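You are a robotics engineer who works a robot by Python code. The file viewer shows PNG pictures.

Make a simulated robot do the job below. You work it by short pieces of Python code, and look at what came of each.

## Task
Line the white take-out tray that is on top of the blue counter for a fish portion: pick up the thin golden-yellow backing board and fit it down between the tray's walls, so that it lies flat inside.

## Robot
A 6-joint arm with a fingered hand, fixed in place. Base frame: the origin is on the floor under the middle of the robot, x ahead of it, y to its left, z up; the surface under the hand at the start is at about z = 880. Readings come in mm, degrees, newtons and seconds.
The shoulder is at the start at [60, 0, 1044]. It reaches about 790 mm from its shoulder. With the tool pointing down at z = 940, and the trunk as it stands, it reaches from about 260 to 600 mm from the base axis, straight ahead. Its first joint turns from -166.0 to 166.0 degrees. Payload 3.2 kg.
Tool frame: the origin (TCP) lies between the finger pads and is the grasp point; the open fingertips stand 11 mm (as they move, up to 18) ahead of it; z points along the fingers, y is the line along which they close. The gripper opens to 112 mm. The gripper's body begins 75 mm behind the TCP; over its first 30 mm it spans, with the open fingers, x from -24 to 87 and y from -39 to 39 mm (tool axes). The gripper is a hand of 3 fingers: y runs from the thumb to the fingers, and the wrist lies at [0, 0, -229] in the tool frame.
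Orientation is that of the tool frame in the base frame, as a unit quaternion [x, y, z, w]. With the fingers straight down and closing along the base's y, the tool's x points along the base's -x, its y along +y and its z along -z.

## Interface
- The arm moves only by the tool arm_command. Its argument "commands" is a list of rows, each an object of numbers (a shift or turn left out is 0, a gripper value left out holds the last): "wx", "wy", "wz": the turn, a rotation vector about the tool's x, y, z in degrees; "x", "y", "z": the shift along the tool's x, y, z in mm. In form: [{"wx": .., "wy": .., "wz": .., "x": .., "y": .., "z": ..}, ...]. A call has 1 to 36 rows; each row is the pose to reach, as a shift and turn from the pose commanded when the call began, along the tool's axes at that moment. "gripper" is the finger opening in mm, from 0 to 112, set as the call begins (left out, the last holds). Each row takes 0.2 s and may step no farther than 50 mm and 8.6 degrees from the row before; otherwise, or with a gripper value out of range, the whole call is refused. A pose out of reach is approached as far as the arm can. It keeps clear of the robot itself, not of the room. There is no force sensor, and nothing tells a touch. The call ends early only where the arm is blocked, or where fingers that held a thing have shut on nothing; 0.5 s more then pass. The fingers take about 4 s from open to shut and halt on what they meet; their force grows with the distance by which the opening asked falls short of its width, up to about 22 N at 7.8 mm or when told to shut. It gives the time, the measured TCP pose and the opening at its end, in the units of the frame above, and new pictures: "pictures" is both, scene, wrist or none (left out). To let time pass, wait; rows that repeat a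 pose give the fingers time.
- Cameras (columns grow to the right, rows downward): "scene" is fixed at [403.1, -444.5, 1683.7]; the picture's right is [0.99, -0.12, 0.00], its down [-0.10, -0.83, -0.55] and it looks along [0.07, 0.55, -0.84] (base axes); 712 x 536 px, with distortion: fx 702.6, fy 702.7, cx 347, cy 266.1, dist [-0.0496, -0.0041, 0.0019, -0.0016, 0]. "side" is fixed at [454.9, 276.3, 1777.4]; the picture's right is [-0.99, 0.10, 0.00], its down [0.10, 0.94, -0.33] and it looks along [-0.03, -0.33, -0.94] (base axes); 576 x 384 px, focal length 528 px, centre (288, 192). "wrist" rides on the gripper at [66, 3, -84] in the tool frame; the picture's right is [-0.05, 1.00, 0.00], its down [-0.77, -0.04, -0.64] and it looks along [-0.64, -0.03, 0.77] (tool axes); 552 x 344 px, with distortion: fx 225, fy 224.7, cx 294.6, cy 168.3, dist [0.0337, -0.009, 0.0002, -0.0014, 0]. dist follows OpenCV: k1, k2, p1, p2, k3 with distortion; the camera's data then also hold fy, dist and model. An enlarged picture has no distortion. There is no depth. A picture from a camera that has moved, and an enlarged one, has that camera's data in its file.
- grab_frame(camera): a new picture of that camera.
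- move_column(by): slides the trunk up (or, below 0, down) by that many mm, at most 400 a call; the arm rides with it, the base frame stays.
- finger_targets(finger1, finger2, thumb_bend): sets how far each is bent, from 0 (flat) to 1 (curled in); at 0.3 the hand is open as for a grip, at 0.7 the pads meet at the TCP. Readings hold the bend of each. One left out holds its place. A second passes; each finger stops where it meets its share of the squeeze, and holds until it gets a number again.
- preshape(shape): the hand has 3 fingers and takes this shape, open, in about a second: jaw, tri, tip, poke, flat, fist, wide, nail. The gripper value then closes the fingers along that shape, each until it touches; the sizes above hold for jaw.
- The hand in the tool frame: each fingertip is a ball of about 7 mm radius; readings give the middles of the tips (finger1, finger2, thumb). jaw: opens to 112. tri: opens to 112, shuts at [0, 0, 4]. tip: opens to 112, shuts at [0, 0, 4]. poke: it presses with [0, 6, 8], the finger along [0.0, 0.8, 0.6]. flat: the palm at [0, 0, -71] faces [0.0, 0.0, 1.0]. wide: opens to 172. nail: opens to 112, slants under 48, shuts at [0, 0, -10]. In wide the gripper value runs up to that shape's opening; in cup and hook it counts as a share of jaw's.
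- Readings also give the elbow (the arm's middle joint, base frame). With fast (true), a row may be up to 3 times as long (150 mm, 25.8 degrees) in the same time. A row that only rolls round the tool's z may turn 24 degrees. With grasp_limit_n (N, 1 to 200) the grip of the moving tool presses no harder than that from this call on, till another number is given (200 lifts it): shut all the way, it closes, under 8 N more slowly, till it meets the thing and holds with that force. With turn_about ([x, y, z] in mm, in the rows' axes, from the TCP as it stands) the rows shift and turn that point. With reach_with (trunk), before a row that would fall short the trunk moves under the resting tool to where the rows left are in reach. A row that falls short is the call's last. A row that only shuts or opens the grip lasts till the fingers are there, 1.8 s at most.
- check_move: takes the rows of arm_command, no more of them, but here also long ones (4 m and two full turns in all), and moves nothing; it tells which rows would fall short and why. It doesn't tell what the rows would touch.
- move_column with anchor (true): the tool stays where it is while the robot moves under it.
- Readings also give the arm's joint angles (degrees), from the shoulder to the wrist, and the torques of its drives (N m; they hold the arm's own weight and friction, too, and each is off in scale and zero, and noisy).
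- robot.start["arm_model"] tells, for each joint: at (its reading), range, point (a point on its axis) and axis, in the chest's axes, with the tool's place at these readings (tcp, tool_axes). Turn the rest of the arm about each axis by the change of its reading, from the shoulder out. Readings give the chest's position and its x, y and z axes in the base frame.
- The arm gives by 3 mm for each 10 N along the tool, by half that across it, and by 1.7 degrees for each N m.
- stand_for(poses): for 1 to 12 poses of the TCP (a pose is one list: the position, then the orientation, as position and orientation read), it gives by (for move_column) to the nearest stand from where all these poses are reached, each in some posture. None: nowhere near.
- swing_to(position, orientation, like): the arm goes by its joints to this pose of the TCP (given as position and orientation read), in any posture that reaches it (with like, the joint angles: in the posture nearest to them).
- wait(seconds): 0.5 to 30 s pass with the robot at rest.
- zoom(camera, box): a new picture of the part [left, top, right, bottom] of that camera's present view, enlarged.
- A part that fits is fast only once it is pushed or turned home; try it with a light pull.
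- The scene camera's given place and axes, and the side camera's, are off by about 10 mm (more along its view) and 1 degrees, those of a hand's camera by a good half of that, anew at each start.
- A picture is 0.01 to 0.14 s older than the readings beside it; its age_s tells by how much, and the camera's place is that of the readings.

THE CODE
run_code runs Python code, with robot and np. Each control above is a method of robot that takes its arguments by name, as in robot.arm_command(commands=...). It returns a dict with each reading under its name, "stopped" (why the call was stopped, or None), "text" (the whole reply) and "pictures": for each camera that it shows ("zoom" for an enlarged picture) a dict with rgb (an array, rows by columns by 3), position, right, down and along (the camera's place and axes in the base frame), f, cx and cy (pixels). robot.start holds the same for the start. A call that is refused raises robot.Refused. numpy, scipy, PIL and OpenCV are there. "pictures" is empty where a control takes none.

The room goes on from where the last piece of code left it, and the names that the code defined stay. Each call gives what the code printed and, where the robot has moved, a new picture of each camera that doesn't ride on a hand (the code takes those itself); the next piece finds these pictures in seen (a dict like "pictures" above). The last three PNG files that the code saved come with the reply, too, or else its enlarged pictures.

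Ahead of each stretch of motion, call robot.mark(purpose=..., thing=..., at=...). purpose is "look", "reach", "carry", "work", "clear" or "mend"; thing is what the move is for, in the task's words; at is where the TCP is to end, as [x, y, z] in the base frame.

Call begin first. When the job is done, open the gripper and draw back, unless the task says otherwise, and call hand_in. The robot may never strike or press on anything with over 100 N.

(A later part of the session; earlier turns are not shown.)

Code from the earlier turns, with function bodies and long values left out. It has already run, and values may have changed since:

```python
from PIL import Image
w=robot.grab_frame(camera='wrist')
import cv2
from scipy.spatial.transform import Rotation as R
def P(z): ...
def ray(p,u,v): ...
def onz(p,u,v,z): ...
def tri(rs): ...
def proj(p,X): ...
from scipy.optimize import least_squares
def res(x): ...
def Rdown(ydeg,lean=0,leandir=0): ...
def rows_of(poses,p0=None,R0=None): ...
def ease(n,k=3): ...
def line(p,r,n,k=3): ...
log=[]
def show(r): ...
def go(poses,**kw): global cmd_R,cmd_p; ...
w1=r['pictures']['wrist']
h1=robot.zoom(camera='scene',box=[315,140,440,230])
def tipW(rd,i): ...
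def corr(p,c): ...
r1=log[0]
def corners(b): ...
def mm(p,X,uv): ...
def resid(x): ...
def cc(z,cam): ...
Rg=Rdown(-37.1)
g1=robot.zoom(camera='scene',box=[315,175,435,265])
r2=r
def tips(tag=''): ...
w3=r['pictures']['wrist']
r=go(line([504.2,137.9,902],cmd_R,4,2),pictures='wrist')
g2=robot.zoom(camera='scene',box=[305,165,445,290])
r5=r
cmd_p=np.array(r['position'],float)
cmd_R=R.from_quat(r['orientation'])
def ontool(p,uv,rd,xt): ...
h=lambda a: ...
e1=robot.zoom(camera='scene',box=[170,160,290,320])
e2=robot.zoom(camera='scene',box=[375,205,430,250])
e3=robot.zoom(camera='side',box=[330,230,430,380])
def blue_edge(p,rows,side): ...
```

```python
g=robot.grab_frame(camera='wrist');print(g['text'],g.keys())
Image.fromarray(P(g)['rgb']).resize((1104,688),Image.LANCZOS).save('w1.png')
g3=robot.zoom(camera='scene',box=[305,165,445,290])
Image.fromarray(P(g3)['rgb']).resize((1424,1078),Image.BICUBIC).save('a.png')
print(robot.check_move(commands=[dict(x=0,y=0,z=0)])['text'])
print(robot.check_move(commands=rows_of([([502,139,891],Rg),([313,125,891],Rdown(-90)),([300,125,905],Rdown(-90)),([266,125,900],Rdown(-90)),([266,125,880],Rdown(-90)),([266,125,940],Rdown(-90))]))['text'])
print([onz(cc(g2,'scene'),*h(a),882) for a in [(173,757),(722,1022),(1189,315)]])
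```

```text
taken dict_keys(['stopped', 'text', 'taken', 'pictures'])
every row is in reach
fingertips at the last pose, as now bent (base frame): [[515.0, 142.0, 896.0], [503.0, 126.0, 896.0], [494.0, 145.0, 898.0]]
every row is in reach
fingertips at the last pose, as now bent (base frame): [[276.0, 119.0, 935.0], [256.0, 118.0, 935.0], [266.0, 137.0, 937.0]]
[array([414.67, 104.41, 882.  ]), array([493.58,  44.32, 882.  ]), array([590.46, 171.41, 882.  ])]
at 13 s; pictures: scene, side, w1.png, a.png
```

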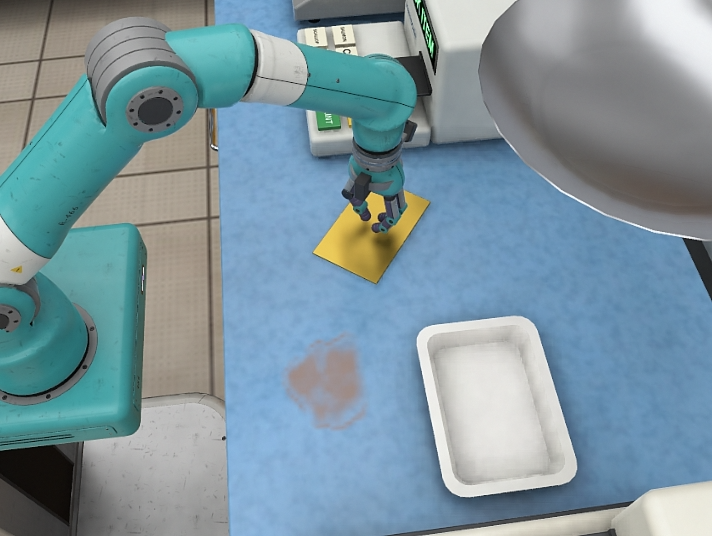

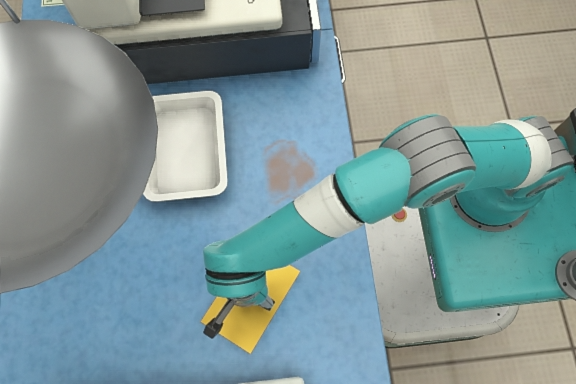

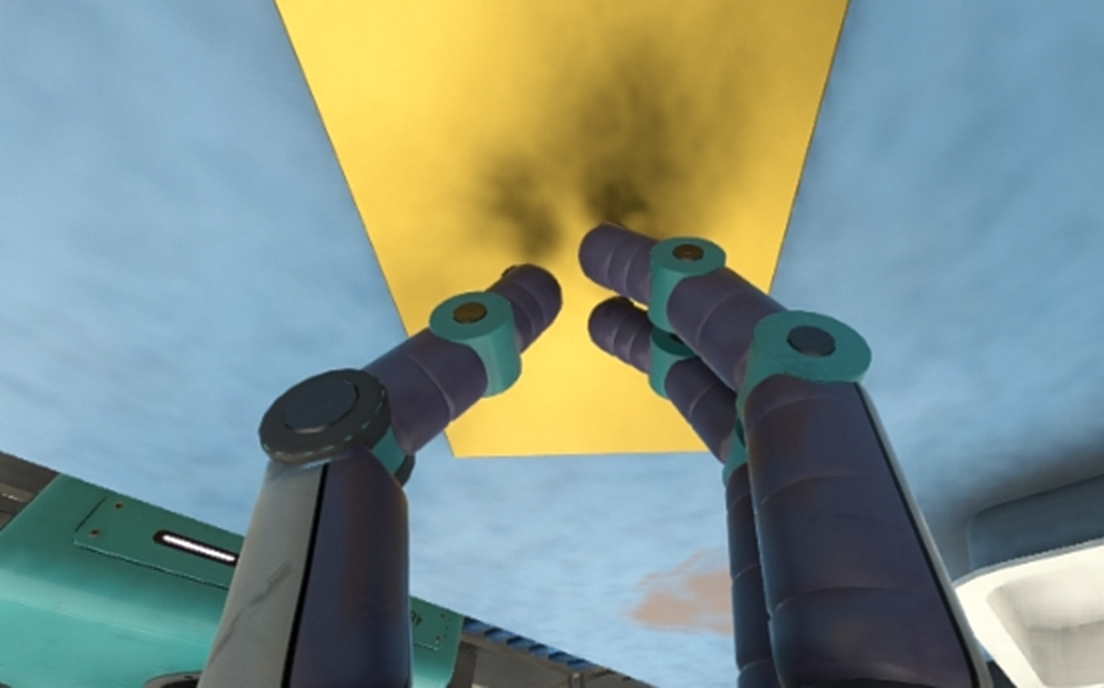

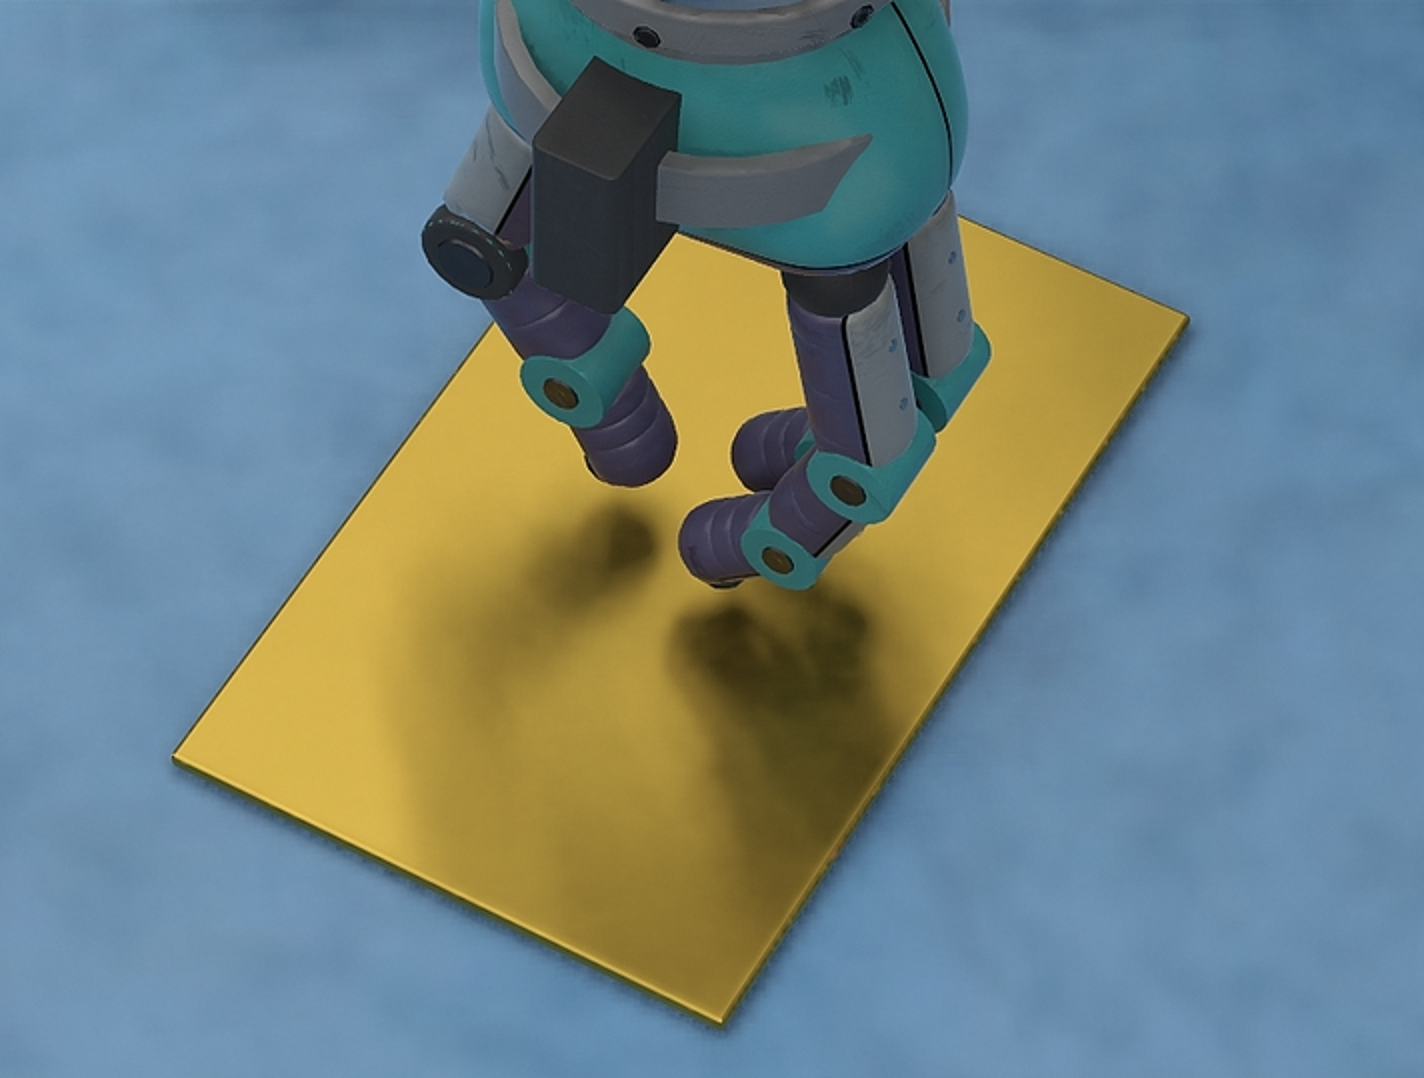

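```python
robot.mark(purpose='reach',thing='golden-yellow backing board',at=[503.5,137.4,891])
Rb=Rdown(-37.3)
ps=[(cmd_p.copy(),cmd_R)]+line([503.5,137.4,890.6],Rb,5,2)
r=go(ps,gripper=72,pictures='wrist')
print([tipW(r,i) for i in range(3)])
w6=r['pictures']['wrist']
Image.fromarray(w6['rgb']).resize((1104,688),Image.LANCZOS).save('w1.png')
```

```text
{'stopped': None, 'time_s': 14.7, 'position': [504.1, 136.8, 894.9], 'orientation': [0.896, 0.445, 0.003, 0.002], 'grip_width': 69.5, 'bend': [0.44, 0.44, 0.45], 'fingertips': [[10.1, 42.8, 4.4], [-9.9, 42.1, 3.6], [0.1, -43.1, 4.1]], 'joint angles': [-17.3, 43.0, 0.0, 80.1, -18.4, 66.3, 36.5], 'joint torques': [0.65, -7.91, -0.06, -1.09, -0.08, 0.26, 0.01], 'chest position': [-0.7, 0.5, 1044.5]}
[array([544.34, 118.98, 890.8 ]), array([531.69, 103.47, 891.53]), array([469.85, 162.92, 890.53])]
at 15 s; pictures: scene, side, w1.png
```

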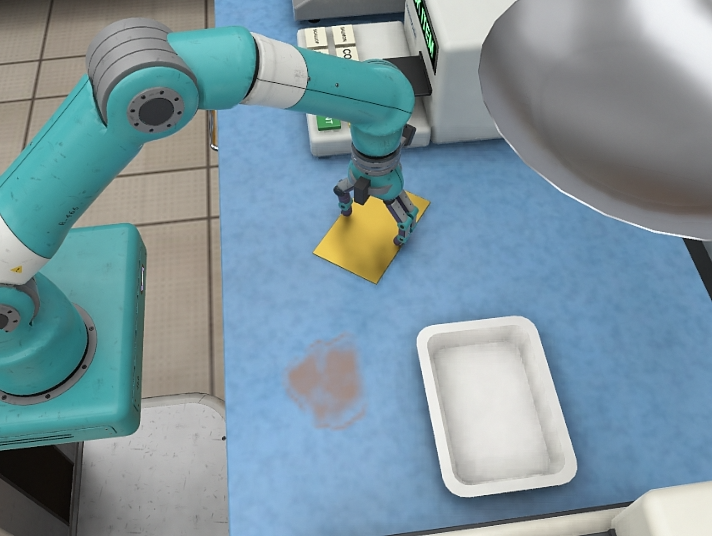

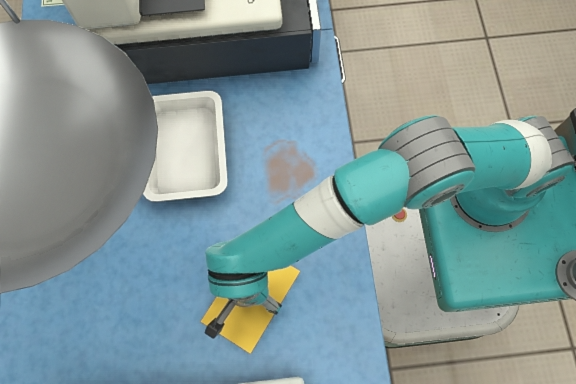

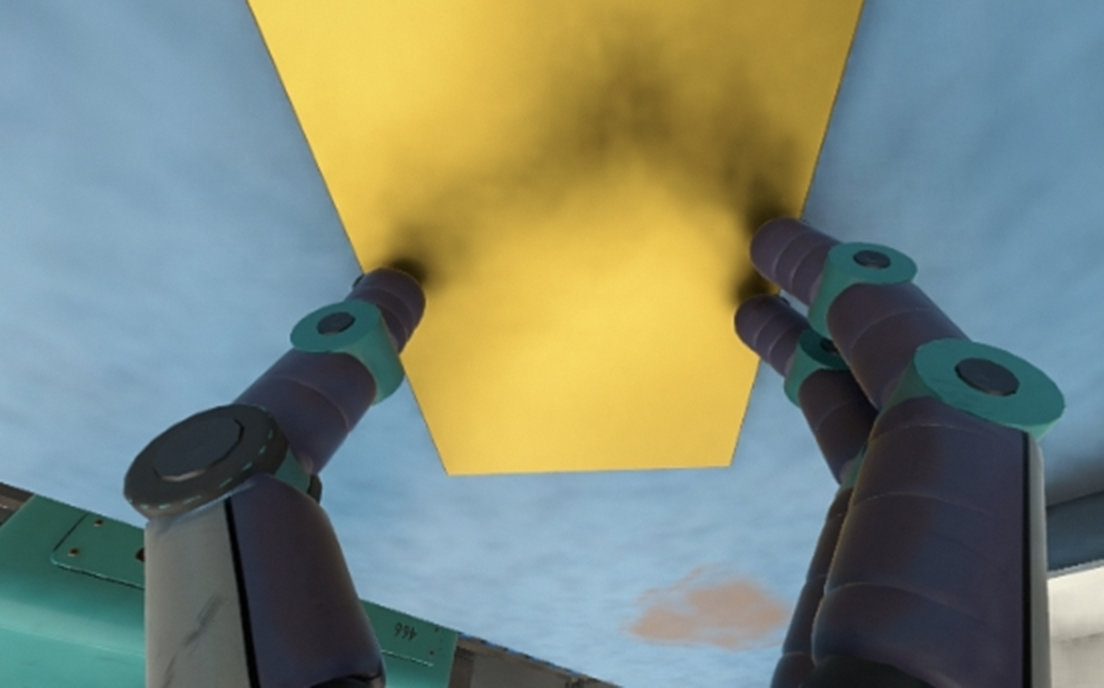

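```python
robot.mark(purpose='work',thing='golden-yellow backing board',at=[313,127,893])
ps=line([313,127,892.4],Rdown(-90),16,3)
ps=[(np.r_[p[:2],892.4],q) for p,q in ps]
r=go(ps,pictures='wrist')
print([tipW(r,i) for i in range(3)])
w7=r['pictures']['wrist'];r7=r
Image.fromarray(w7['rgb']).resize((1104,688),Image.LANCZOS).save('w1.png')
```

```text
{'stopped': None, 'time_s': 18.1, 'position': [313.4, 126.9, 894.3], 'orientation': [1.0, -0.002, 0.002, 0.001], 'grip_width': 71.7, 'bend': [0.44, 0.45, 0.44], 'fingertips': [[10.1, 42.8, 4.4], [-9.0, 42.6, 4.7], [0.1, -44.2, 3.3]], 'joint angles': [-26.7, 15.0, 0.0, 131.2, -10.3, 39.0, 107.0], 'joint torques': [0.0, -7.41, -0.14, -3.3, 0.01, 0.08, -0.02], 'chest position': [-0.2, -0.8, 1042.9]}
[array([323.35,  84.05, 890.03]), array([304.25,  84.33, 889.65]), array([313.69, 171.09, 890.91])]
at 18 s; pictures: scene, side, w1.png
```

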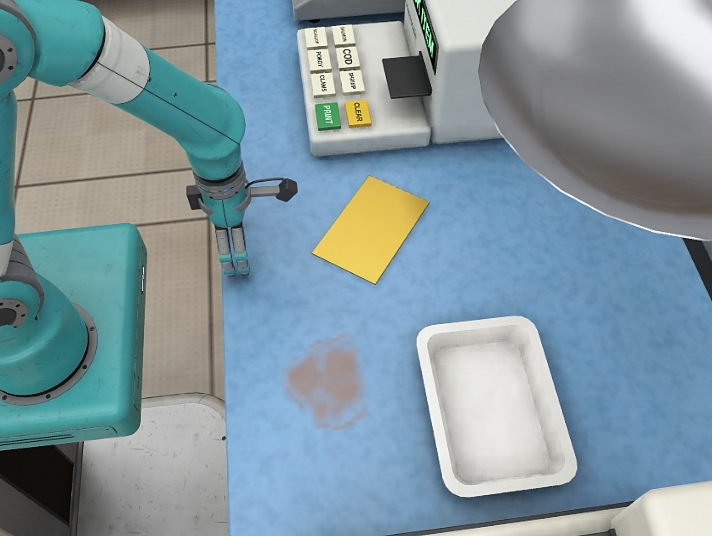

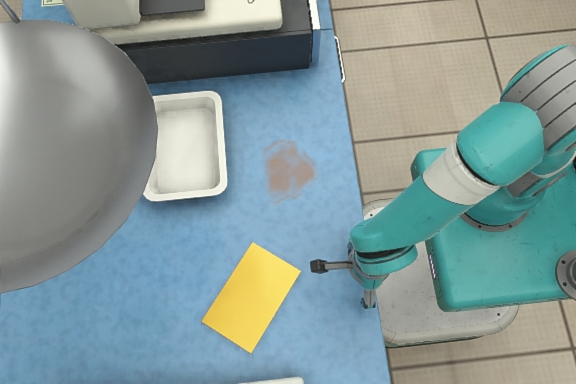

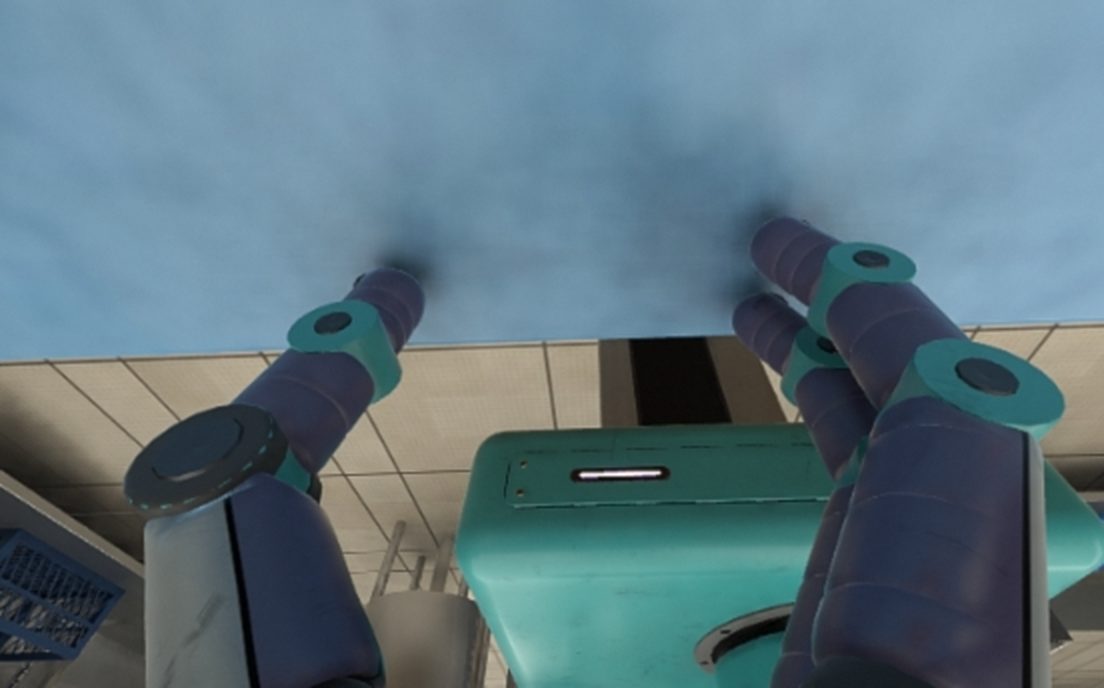

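```python
for dz in (0,0.25,0.5,0.75):
    print(robot.check_move(commands=[dict(x=0,y=0,z=dz)])['text'])
print(log[-2]['text']);print(log[-1]['text'])
g4=robot.zoom(camera='scene',box=[300,160,450,300])
Image.fromarray(P(g4)['rgb']).resize((1424,1078),Image.BICUBIC).save('a.png')
g5=robot.zoom(camera='scene',box=[200,235,290,300])
Image.fromarray(P(g5)['rgb']).save('b.png')
print([onz(cc(w7,'wrist'),*h(a),880) for a in [(0,363),(500,341),(1100,321)]])
```

```text
every row is in reach
fingertips at the last pose, as now bent (base frame): [[323.0, 84.0, 889.0], [303.0, 85.0, 888.0], [313.0, 171.0, 889.0]]
every row is in reach
fingertips at the last pose, as now bent (base frame): [[323.0, 84.0, 888.0], [303.0, 85.0, 887.0], [313.0, 171.0, 888.0]]
every row is in reach
fingertips at the last pose, as now bent (base frame): [[323.0, 84.0, 888.0], [303.0, 85.0, 887.0], [313.0, 171.0, 888.0]]
every row is in reach
fingertips at the last pose, as now bent (base frame): [[323.0, 84.0, 888.0], [303.0, 85.0, 887.0], [313.0, 171.0, 888.0]]
time_s: 14.7
position: [504.1, 136.8, 894.9]
orientation: [0.896, 0.445, 0.003, 0.002]
grip_width: 69.5
shape: jaw
bend: [0.44, 0.44, 0.45]
fingertips: [[10.1, 42.8, 4.4], [-9.9, 42.1, 3.6], [0.1, -43.1, 4.1]]
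joint angles: [-17.3, 43.0, 0.0, 80.1, -18.4, 66.3, 36.5]
joint torques: [0.65, -7.91, -0.06, -1.09, -0.08, 0.26, 0.01]
elbow: [272.9, 66.3, 1237.3]
joints allow a turn about the tool's z of: [130.0, -210.0]
trunk travel left (down, up): [-527.0, 63.0]
chest position: [-0.7, 0.5, 1044.5]
chest axes: [[1.0, 0.0002, 0.0008], [-0.0002, 1.0, -0.0001], [-0.0008, 0.0001, 1.0]]
time_s: 18.1
position: [313.4, 126.9, 894.3]
orientation: [1.0, -0.002, 0.002, 0.001]
grip_width: 71.7
shape: jaw
bend: [0.44, 0.45, 0.44]
fingertips: [[10.1, 42.8, 4.4], [-9.0, 42.6, 4.7], [0.1, -44.2, 3.3]]
joint angles: [-26.7, 15.0, 0.0, 131.2, -10.3, 39.0, 107.0]
joint torques: [0.0, -7.41, -0.14, -3.3, 0.01, 0.08, -0.02]
elbow: [159.8, 51.7, 1324.5]
joints allow a turn about the tool's z of: [60.0, -280.0]
trunk travel left (down, up): [-527.0, 63.0]
chest position: [-0.2, -0.8, 1042.9]
chest axes: [[1.0, 0.0, 0.0001], [0.0, 1.0, 0.0], [-0.0001, 0.0, 1.0]]
[array([293.65, 282.96, 880.  ]), array([294.82, 150.34, 880.  ]), array([294.12,  -3.94, 880.  ])]
at 18 s; pictures: scene, side, a.png, b.png
```

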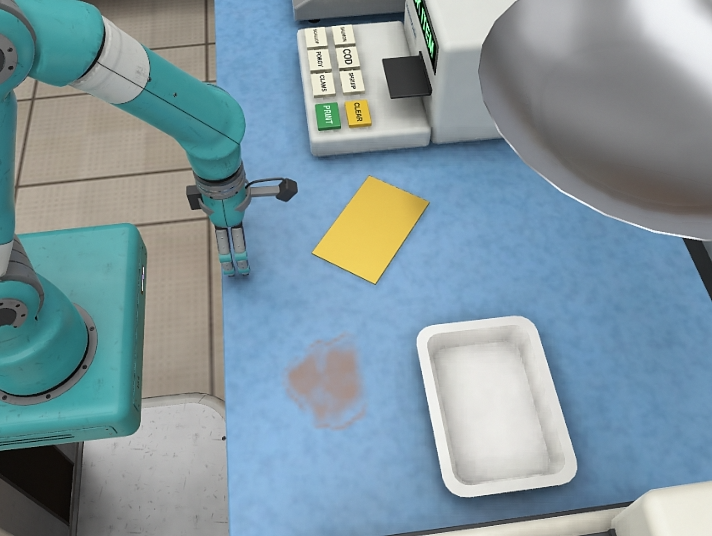

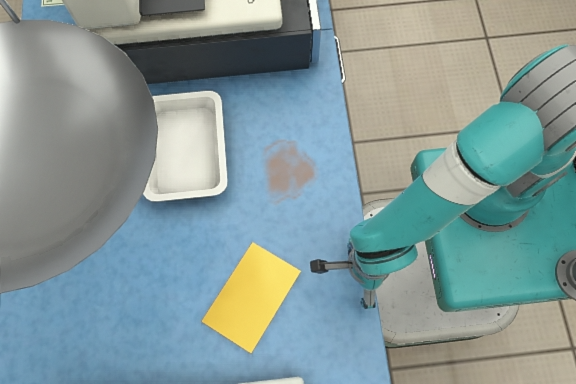

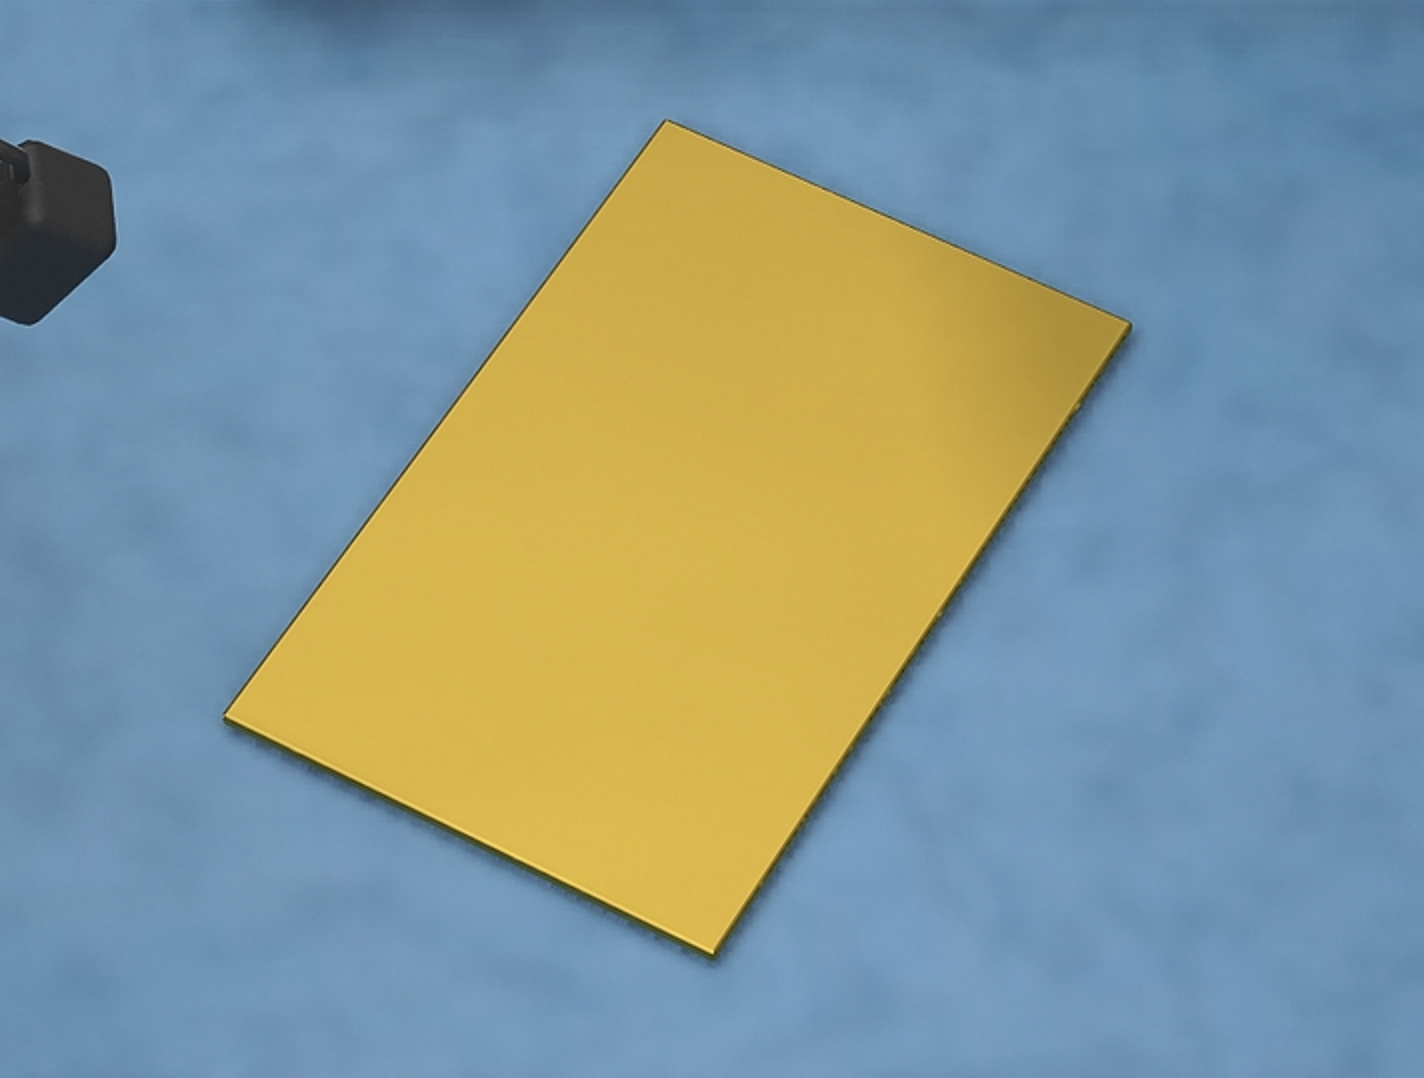

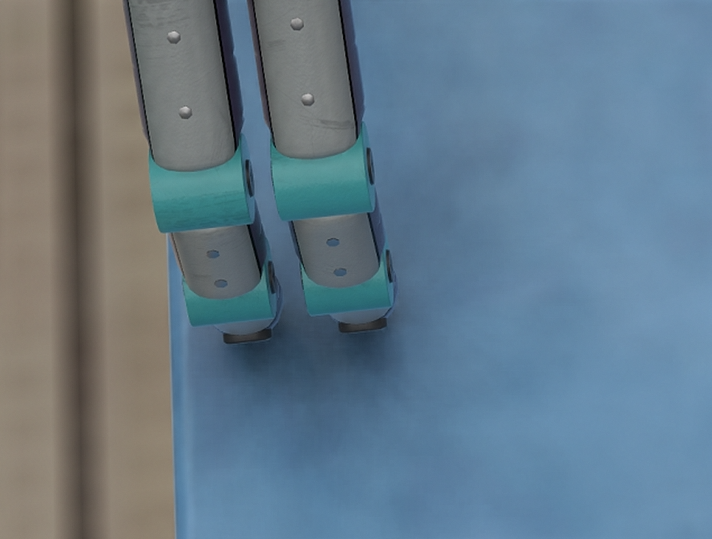

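```python
cs=np.array([onz(cc(g4,'scene'),*h(a),882) for a in [(667,121),(1131,324),(713,951),(223,716)]]);print(cs,cs.mean(0))
d=(cs[1]+cs[2]-cs[0]-cs[3]);yaw=np.degrees(np.arctan2(d[1],d[0]));print(yaw)
bc=cs.mean(0)[:2]+[0.8,0.5]
robot.mark(purpose='mend',thing='golden-yellow backing board',at=[float(bc[0]),float(bc[1]),894])
n=11
ps=line([bc[0],bc[1],905],Rdown(yaw),n,3)
zs=[902,912,919,923,925,925,923,919,914,909,904]
ps=[(np.r_[p[:2],z],q) for (p,q),z in zip(ps,zs)]+[(np.r_[bc,z],Rdown(yaw)) for z in (898,893,889.3)]
r=go(ps,pictures='wrist');w8=r['pictures']['wrist']
robot.mark(purpose='work',thing='golden-yellow backing board',at=[313,127,894])
f=0.2
r=go(line(np.r_[bc+(np.array([313,127])-bc)*f,889.3],Rdown(yaw+(-90-yaw)*f),6,2),pictures='wrist')
Image.fromarray(np.hstack([w8['rgb'],r['pictures']['wrist']['rgb']])).save('w1.png')
```

```text
[[510.44 230.86 882.  ]
 [589.01 170.57 882.  ]
 [492.2   44.43 882.  ]
 [413.22 104.21 882.  ]] [501.22 137.52 882.  ]
-37.30987116595119
{'stopped': None, 'time_s': 21.4, 'position': [502.8, 136.5, 894.1], 'orientation': [0.897, 0.442, 0.001, 0.003], 'grip_width': 70.9, 'bend': [0.44, 0.45, 0.45], 'fingertips': [[10.1, 42.8, 4.4], [-10.5, 42.0, 3.9], [0.1, -44.2, 3.3]], 'joint angles': [-17.4, 42.9, 0.0, 80.5, -18.5, 66.2, 37.2], 'joint torques': [-0.02, -7.23, -0.21, -0.73, 0.12, 0.08, -0.04], 'chest position': [-2.1, -0.0, 1042.9]}
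{'stopped': None, 'time_s': 23.1, 'position': [465.9, 135.1, 893.5], 'orientation': [0.932, 0.364, 0.005, 0.008], 'grip_width': 64.5, 'bend': [0.46, 0.45, 0.48], 'fingertips': [[10.1, 41.2, 5.0], [-9.7, 40.8, 3.9], [0.4, -36.9, 3.8]], 'joint angles': [-18.8, 36.4, 0.0, 93.1, -16.7, 58.5, 51.3], 'joint torques': [-0.34, -6.54, -0.17, 0.2, 0.61, 0.66, 0.14], 'chest position': [-1.1, -1.1, 1044.2]}
at 23 s; pictures: scene, side, w1.png
```

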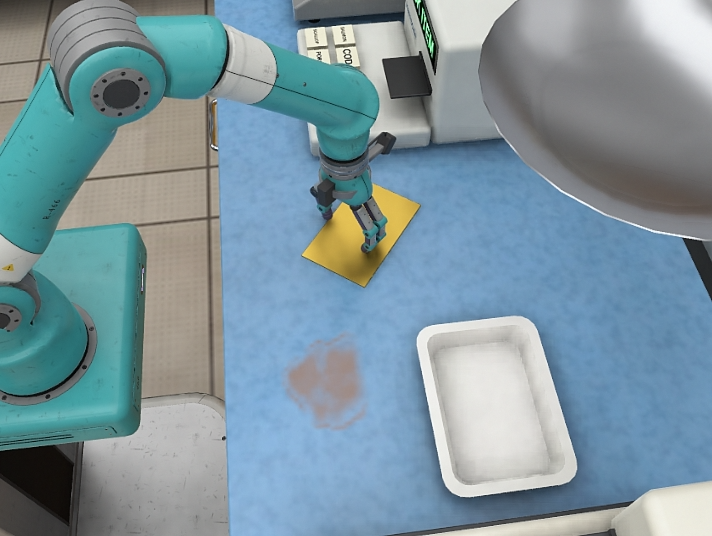

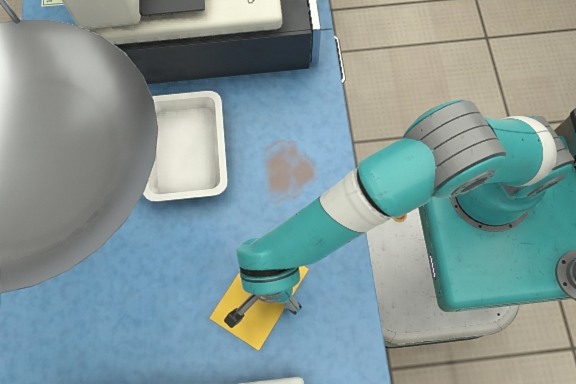

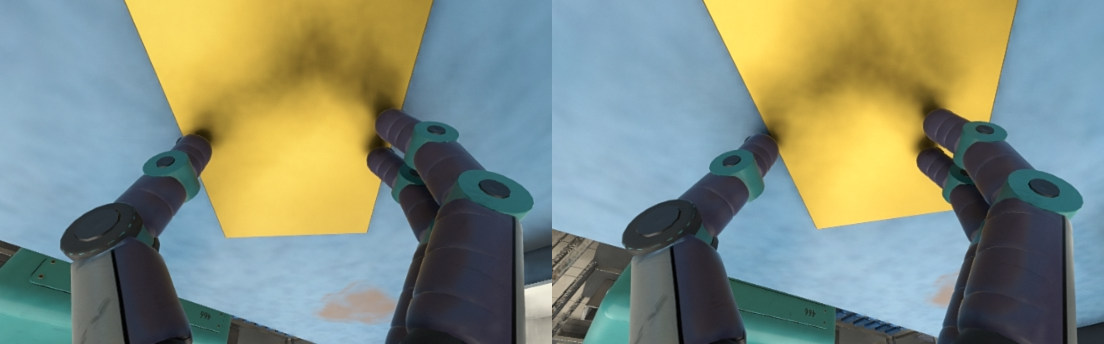

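```python
r9=r;w9=r['pictures']['wrist']
g6=robot.zoom(camera='scene',box=[290,165,440,300])
Image.fromarray(P(g6)['rgb']).resize((1424,1078),Image.BICUBIC).save('a.png')
g7=robot.zoom(camera='scene',box=[340,260,390,298])
Image.fromarray(P(g7)['rgb']).save('b.png');print(P(g7)['f'])
for y in (40,55,70,85):
    print(y,robot.check_move(commands=rows_of([([400,y,900],Rdown(-84)),([268,y,900],Rdown(-90)),([268,y,880],Rdown(-90))]))['text'].split('\n')[0])
```

```text
9957.7
40 would fall short: row 3 (row 3: joint 3 at its end (1 is at the shoulder); short by 11.0 mm and 0.0 degrees; the last pose is in reach with the trunk moved by -50.0 mm; with reach_with the robot looks for a place from which the rows are in reach)
55 every row is in reach
70 every row is in reach
85 every row is in reach
at 23 s; pictures: scene, side, a.png, b.png
```

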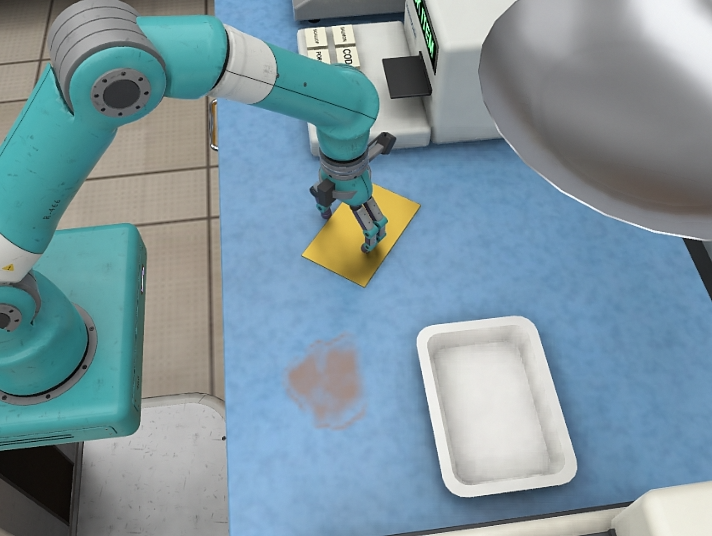

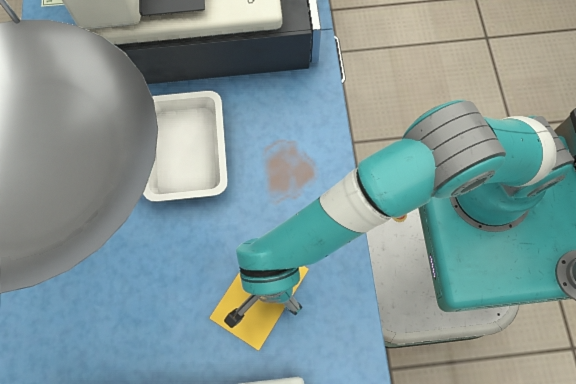

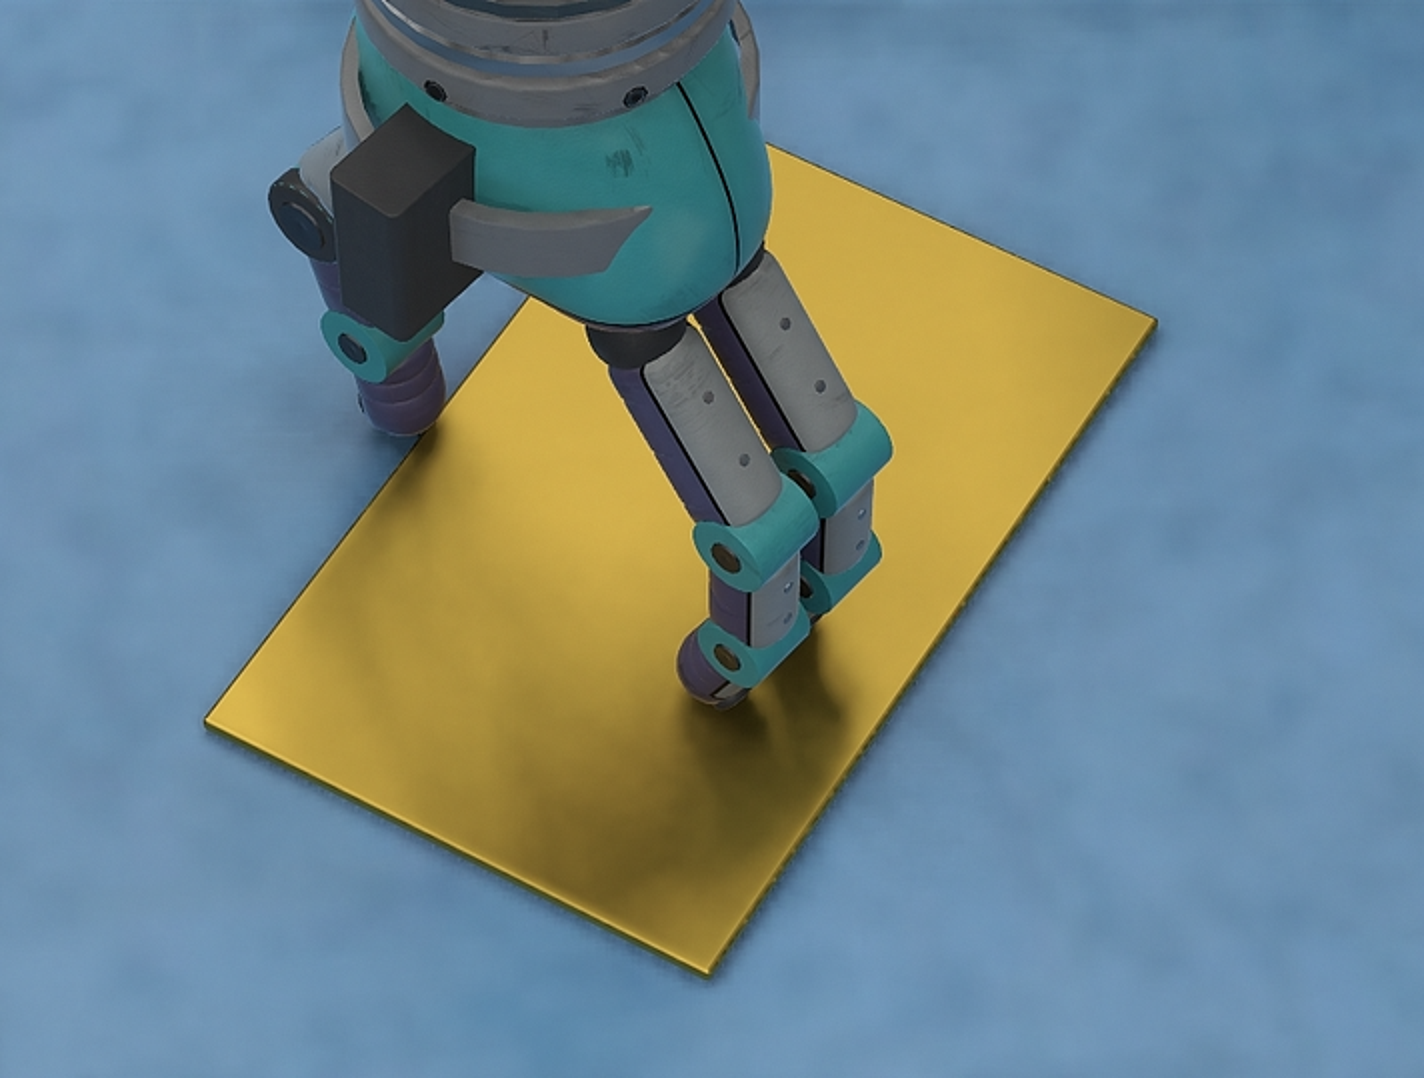

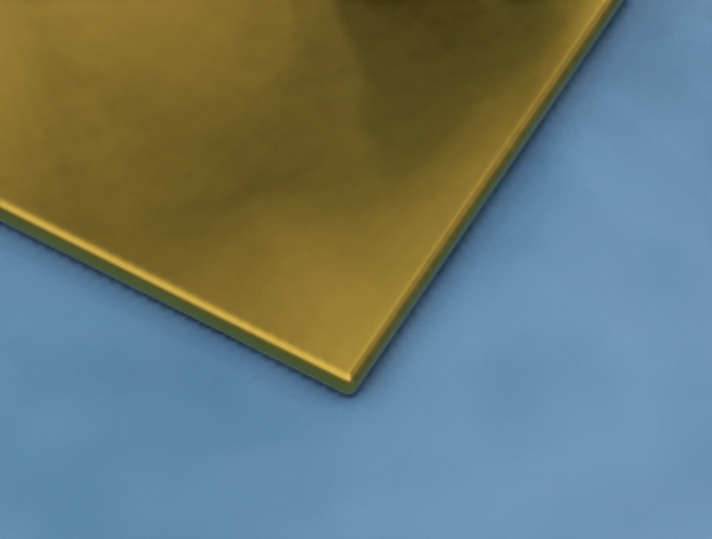

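```python
cs=np.array([onz(cc(g6,'scene'),*h(a),882) for a in [(1157,320),(708,971),(204,720)]]);print(cs)
bc=(cs[0]+cs[2])[:2]/2+[0.8,0.5]
yaw=(np.degrees(np.arctan2(*(cs[1]-cs[2])[1::-1]))+np.degrees(np.arctan2(*(cs[0]-cs[1])[1::-1]))-90)/2;print(bc,yaw)
def ax(yaw):
    a=np.radians(yaw);return np.array([np.cos(a),np.sin(a)]),np.array([-np.sin(a),np.cos(a)])
def pusher(c,yaw,gap=0,z=887.5,off=1.0):
    e,l=ax(yaw);return (np.r_[c+l*(79.7+6.3+4.7+gap)+e*off,z],Rdown(yaw+6.6))
pt,Rt=pusher(bc,yaw,gap=5);print(pt)
robot.mark(purpose='mend',thing='golden-yellow backing board',at=[float(pt[0]),float(pt[1]),890])
ps=line(pt,Rt,7,3)
zs=[906,911,913,913,911,907,901]
ps=[(np.r_[cmd_p[:2],899],cmd_R)]+[(np.r_[p[:2],z],q) for (p,q),z in zip(ps,zs)]+[(np.r_[pt[:2],z],Rt) for z in (895,890,887.5)]
r=go(ps,gripper=66,pictures='wrist')
print([tipW(r,i) for i in range(3)])
Image.fromarray(r['pictures']['wrist']['rgb']).resize((1104,688),Image.LANCZOS).save('w1.png')
```

```text
[[575.71 166.81 882.  ]
 [477.6   41.48 882.  ]
 [399.23 102.4  882.  ]]
[488.27 135.11] -37.95839343687428
[547.92 209.95 887.5 ]
{'stopped': None, 'time_s': 25.9, 'position': [547.5, 209.7, 891.8], 'orientation': [0.872, 0.49, 0.002, 0.003], 'grip_width': 66.4, 'bend': [0.47, 0.46, 0.46], 'fingertips': [[10.3, 38.6, 4.7], [-10.0, 40.5, 4.6], [-0.2, -41.3, 3.5]], 'joint angles': [-23.4, 59.2, 0.0, 48.3, -25.3, 85.8, 29.9], 'joint torques': [-0.19, -11.53, -0.14, -2.85, 0.16, 0.03, -0.07], 'chest position': [-1.3, -1.1, 1044.2]}
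[array([585.86, 198.41, 887.38]), array([576.92, 180.08, 887.49]), array([512.14, 230.99, 888.  ])]
at 26 s; pictures: scene, side, w1.png
```

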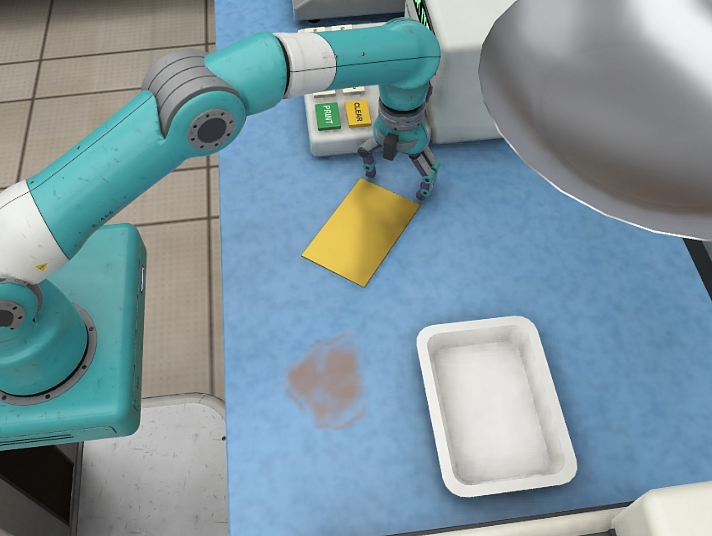

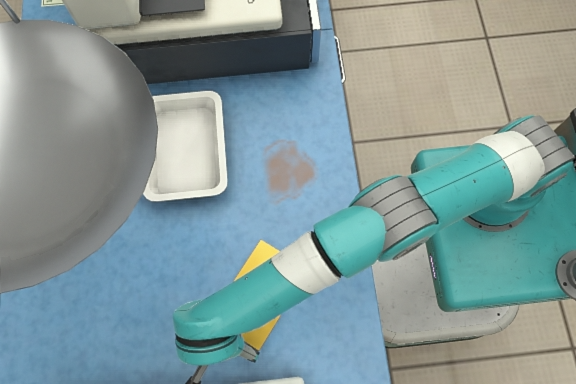

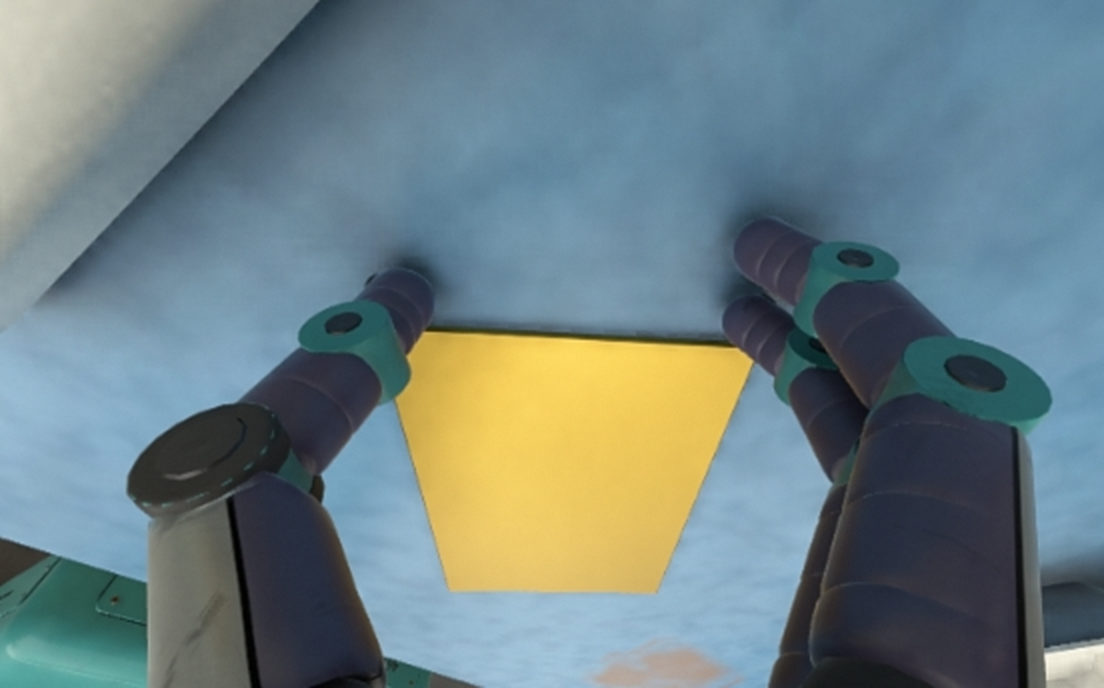

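```python
bc0=bc.copy();yaw0=yaw;Rr=175
e0,l0=ax(yaw0);cen=bc0-e0*Rr;Sarc=Rr*np.radians(90+yaw0)
def arc(s):
    if s<0: return bc0-l0*s,yaw0
    yw=yaw0-np.degrees(min(s,Sarc)/Rr);e,l=ax(yw);return cen+e*Rr-l*max(0,s-Sarc),yw
print(Sarc,arc(Sarc))
S1=60
ps=[pusher(*arc(-5+(S1+5)*t),z=887.0) for t in ease(8,2)]
robot.mark(purpose='work',thing='golden-yellow backing board',at=[float(v) for v in ps[-1][0]])
r=go(ps,pictures='wrist')
print([tipW(r,i) for i in range(3)],arc(S1))
def board_fit(p,x0,z=882.5):
    im=p['rgb'].astype(float);m=((im[...,0]-im[...,2]>35)&(im[...,1]-im[...,2]>20)).astype(np.uint8)
    cn=max(cv2.findContours(m,cv2.RETR_EXTERNAL,cv2.CHAIN_APPROX_NONE)[0],key=len)[:,0]
    pts=np.array([onz(p,u,v,z)[:2] for u,v in cn[::3] if 1<u<im.shape[1]-2 and 1<v<im.shape[0]-2])
    def f(x):
        e,l=ax(x[2]);d=pts-x[:2];return np.maximum(abs(d@e)-49.4,abs(d@l)-79.6)
    s=least_squares(f,x0,loss='soft_l1',f_scale=2);s=least_squares(f,s.x,loss='cauchy',f_scale=.5)
    return s.x,np.mean(abs(s.fun)<1)
g8=robot.zoom(camera='scene',box=[240,170,440,330])
print(board_fit(cc(g8,'scene'),np.r_[arc(S1)[0],arc(S1)[1]]))
Image.fromarray(r['pictures']['wrist']['rgb']).save('w1.png')
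```

```text
158.95204194695594 (array([350.29,  67.75]), np.float64(-90.0))
{'stopped': None, 'time_s': 27.8, 'position': [522.5, 144.2, 891.9], 'orientation': [0.942, 0.336, 0.005, 0.003], 'grip_width': 66.3, 'bend': [0.47, 0.46, 0.46], 'fingertips': [[10.7, 38.9, 5.2], [-10.0, 40.5, 4.6], [-0.5, -40.0, 2.4]], 'joint angles': [-17.4, 46.8, 0.0, 73.4, -19.6, 69.6, 49.3], 'joint torques': [0.68, -8.47, -0.22, -0.55, -0.14, 0.58, 0.18], 'chest position': [-1.3, -0.9, 1044.1]}
[array([555.46, 120.84, 887.13]), array([540.44, 106.5 , 887.59]), array([496.83, 174.85, 889.14])] (array([444.05,  94.99]), np.float64(-57.602660698502504))
(array([441.44, 100.67, -55.82]), np.float64(1.0))
at 28 s; pictures: scene, side, w1.png
```

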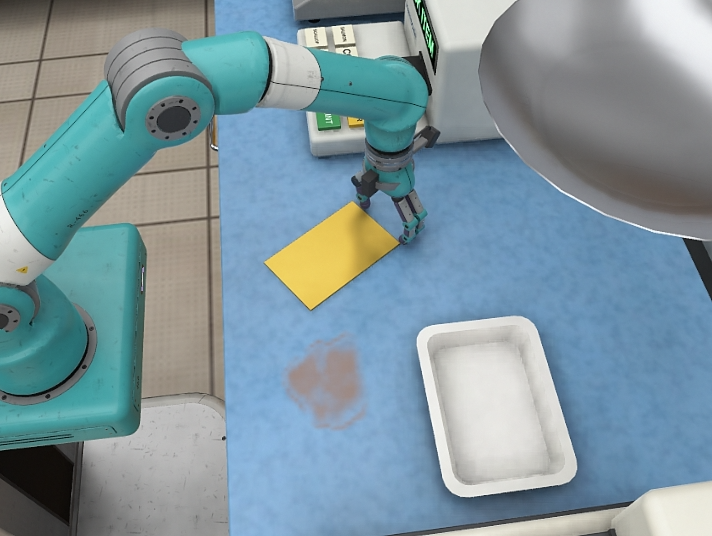

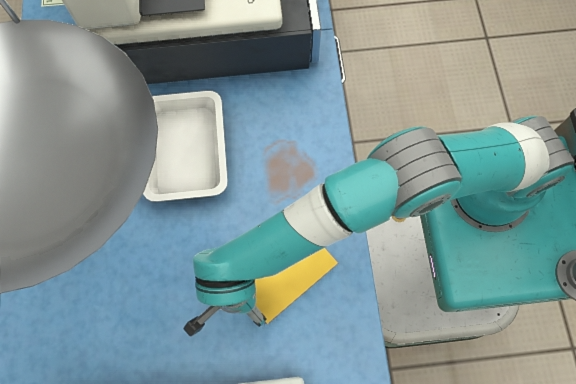

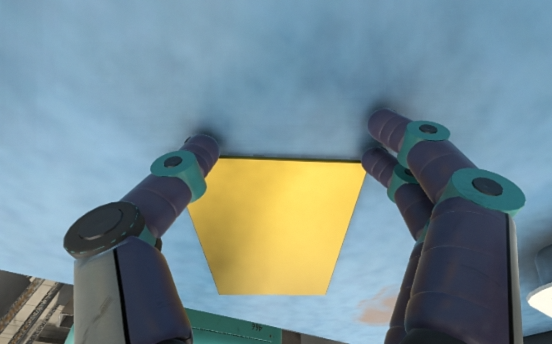

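```python
b,_=board_fit(cc(g8,'scene'),[441,100,-56])
bc0=b[:2]+[0.8,0.5];yaw0=b[2];Rr=200
e0,l0=ax(yaw0);cen=bc0-e0*Rr;Sarc=Rr*np.radians(90+yaw0);print(Sarc,arc(Sarc))
d=cmd_p[:2]-bc0;print('now e,l',d@e0,d@l0-90.7)
S1=70
ps=[pusher(bc0,yaw0-1.2,gap=3.5,z=887.3,off=7),pusher(bc0,yaw0-0.5,gap=3.5,z=887.3,off=1),pusher(bc0,yaw0-0.5,gap=0,z=887.3,off=-4)]
for s_ in (7,17,28,39,50,60,67,70):
    c,yw=arc(s_);ps.append(pusher(c,yw-0.5,z=887.3,off=-4-0.04*s_))
robot.mark(purpose='work',thing='golden-yellow backing board',at=[float(v) for v in ps[-1][0]])
r=go(ps,pictures='wrist')
g8=robot.zoom(camera='scene',box=[200,180,400,340])
b,q=board_fit(cc(g8,'scene'),np.r_[arc(S1)[0],arc(S1)[1]]);print(b,q,arc(S1))
def rel(r,b):
    e,l=ax(b[2]);return [((tipW(r,i)[:2]-b[:2]-[.8,.5])@np.c_[e,l]) for i in range(3)]
print(rel(r,b))
Image.fromarray(r['pictures']['wrist']['rgb']).save('w1.png')
```

```text
119.31139754689096 (array([329.88,  66.63]), np.float64(-90.0))
now e,l 9.96077739507193 -2.0479053374170917
{'stopped': None, 'time_s': 30.3, 'position': [467.2, 102.3, 890.4], 'orientation': [0.984, 0.177, 0.004, 0.003], 'grip_width': 62.3, 'bend': [0.48, 0.48, 0.48], 'fingertips': [[10.5, 38.1, 4.2], [-9.7, 38.9, 4.4], [-0.5, -40.0, 2.4]], 'joint angles': [-14.2, 35.4, 0.0, 95.6, -15.7, 56.9, 68.9], 'joint torques': [0.66, -8.1, -0.14, -1.33, 0.03, 0.45, 0.03], 'chest position': [-1.0, -0.8, 1044.1]}
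[376.97  78.64 -72.82] 0.9787798408488063 (array([378.69,  72.68]), np.float64(-75.87332519335693))
[array([ 41.77, 104.93]), array([43.7 , 84.81]), array([-35.6 ,  89.56])]
at 30 s; pictures: scene, side, w1.png
```

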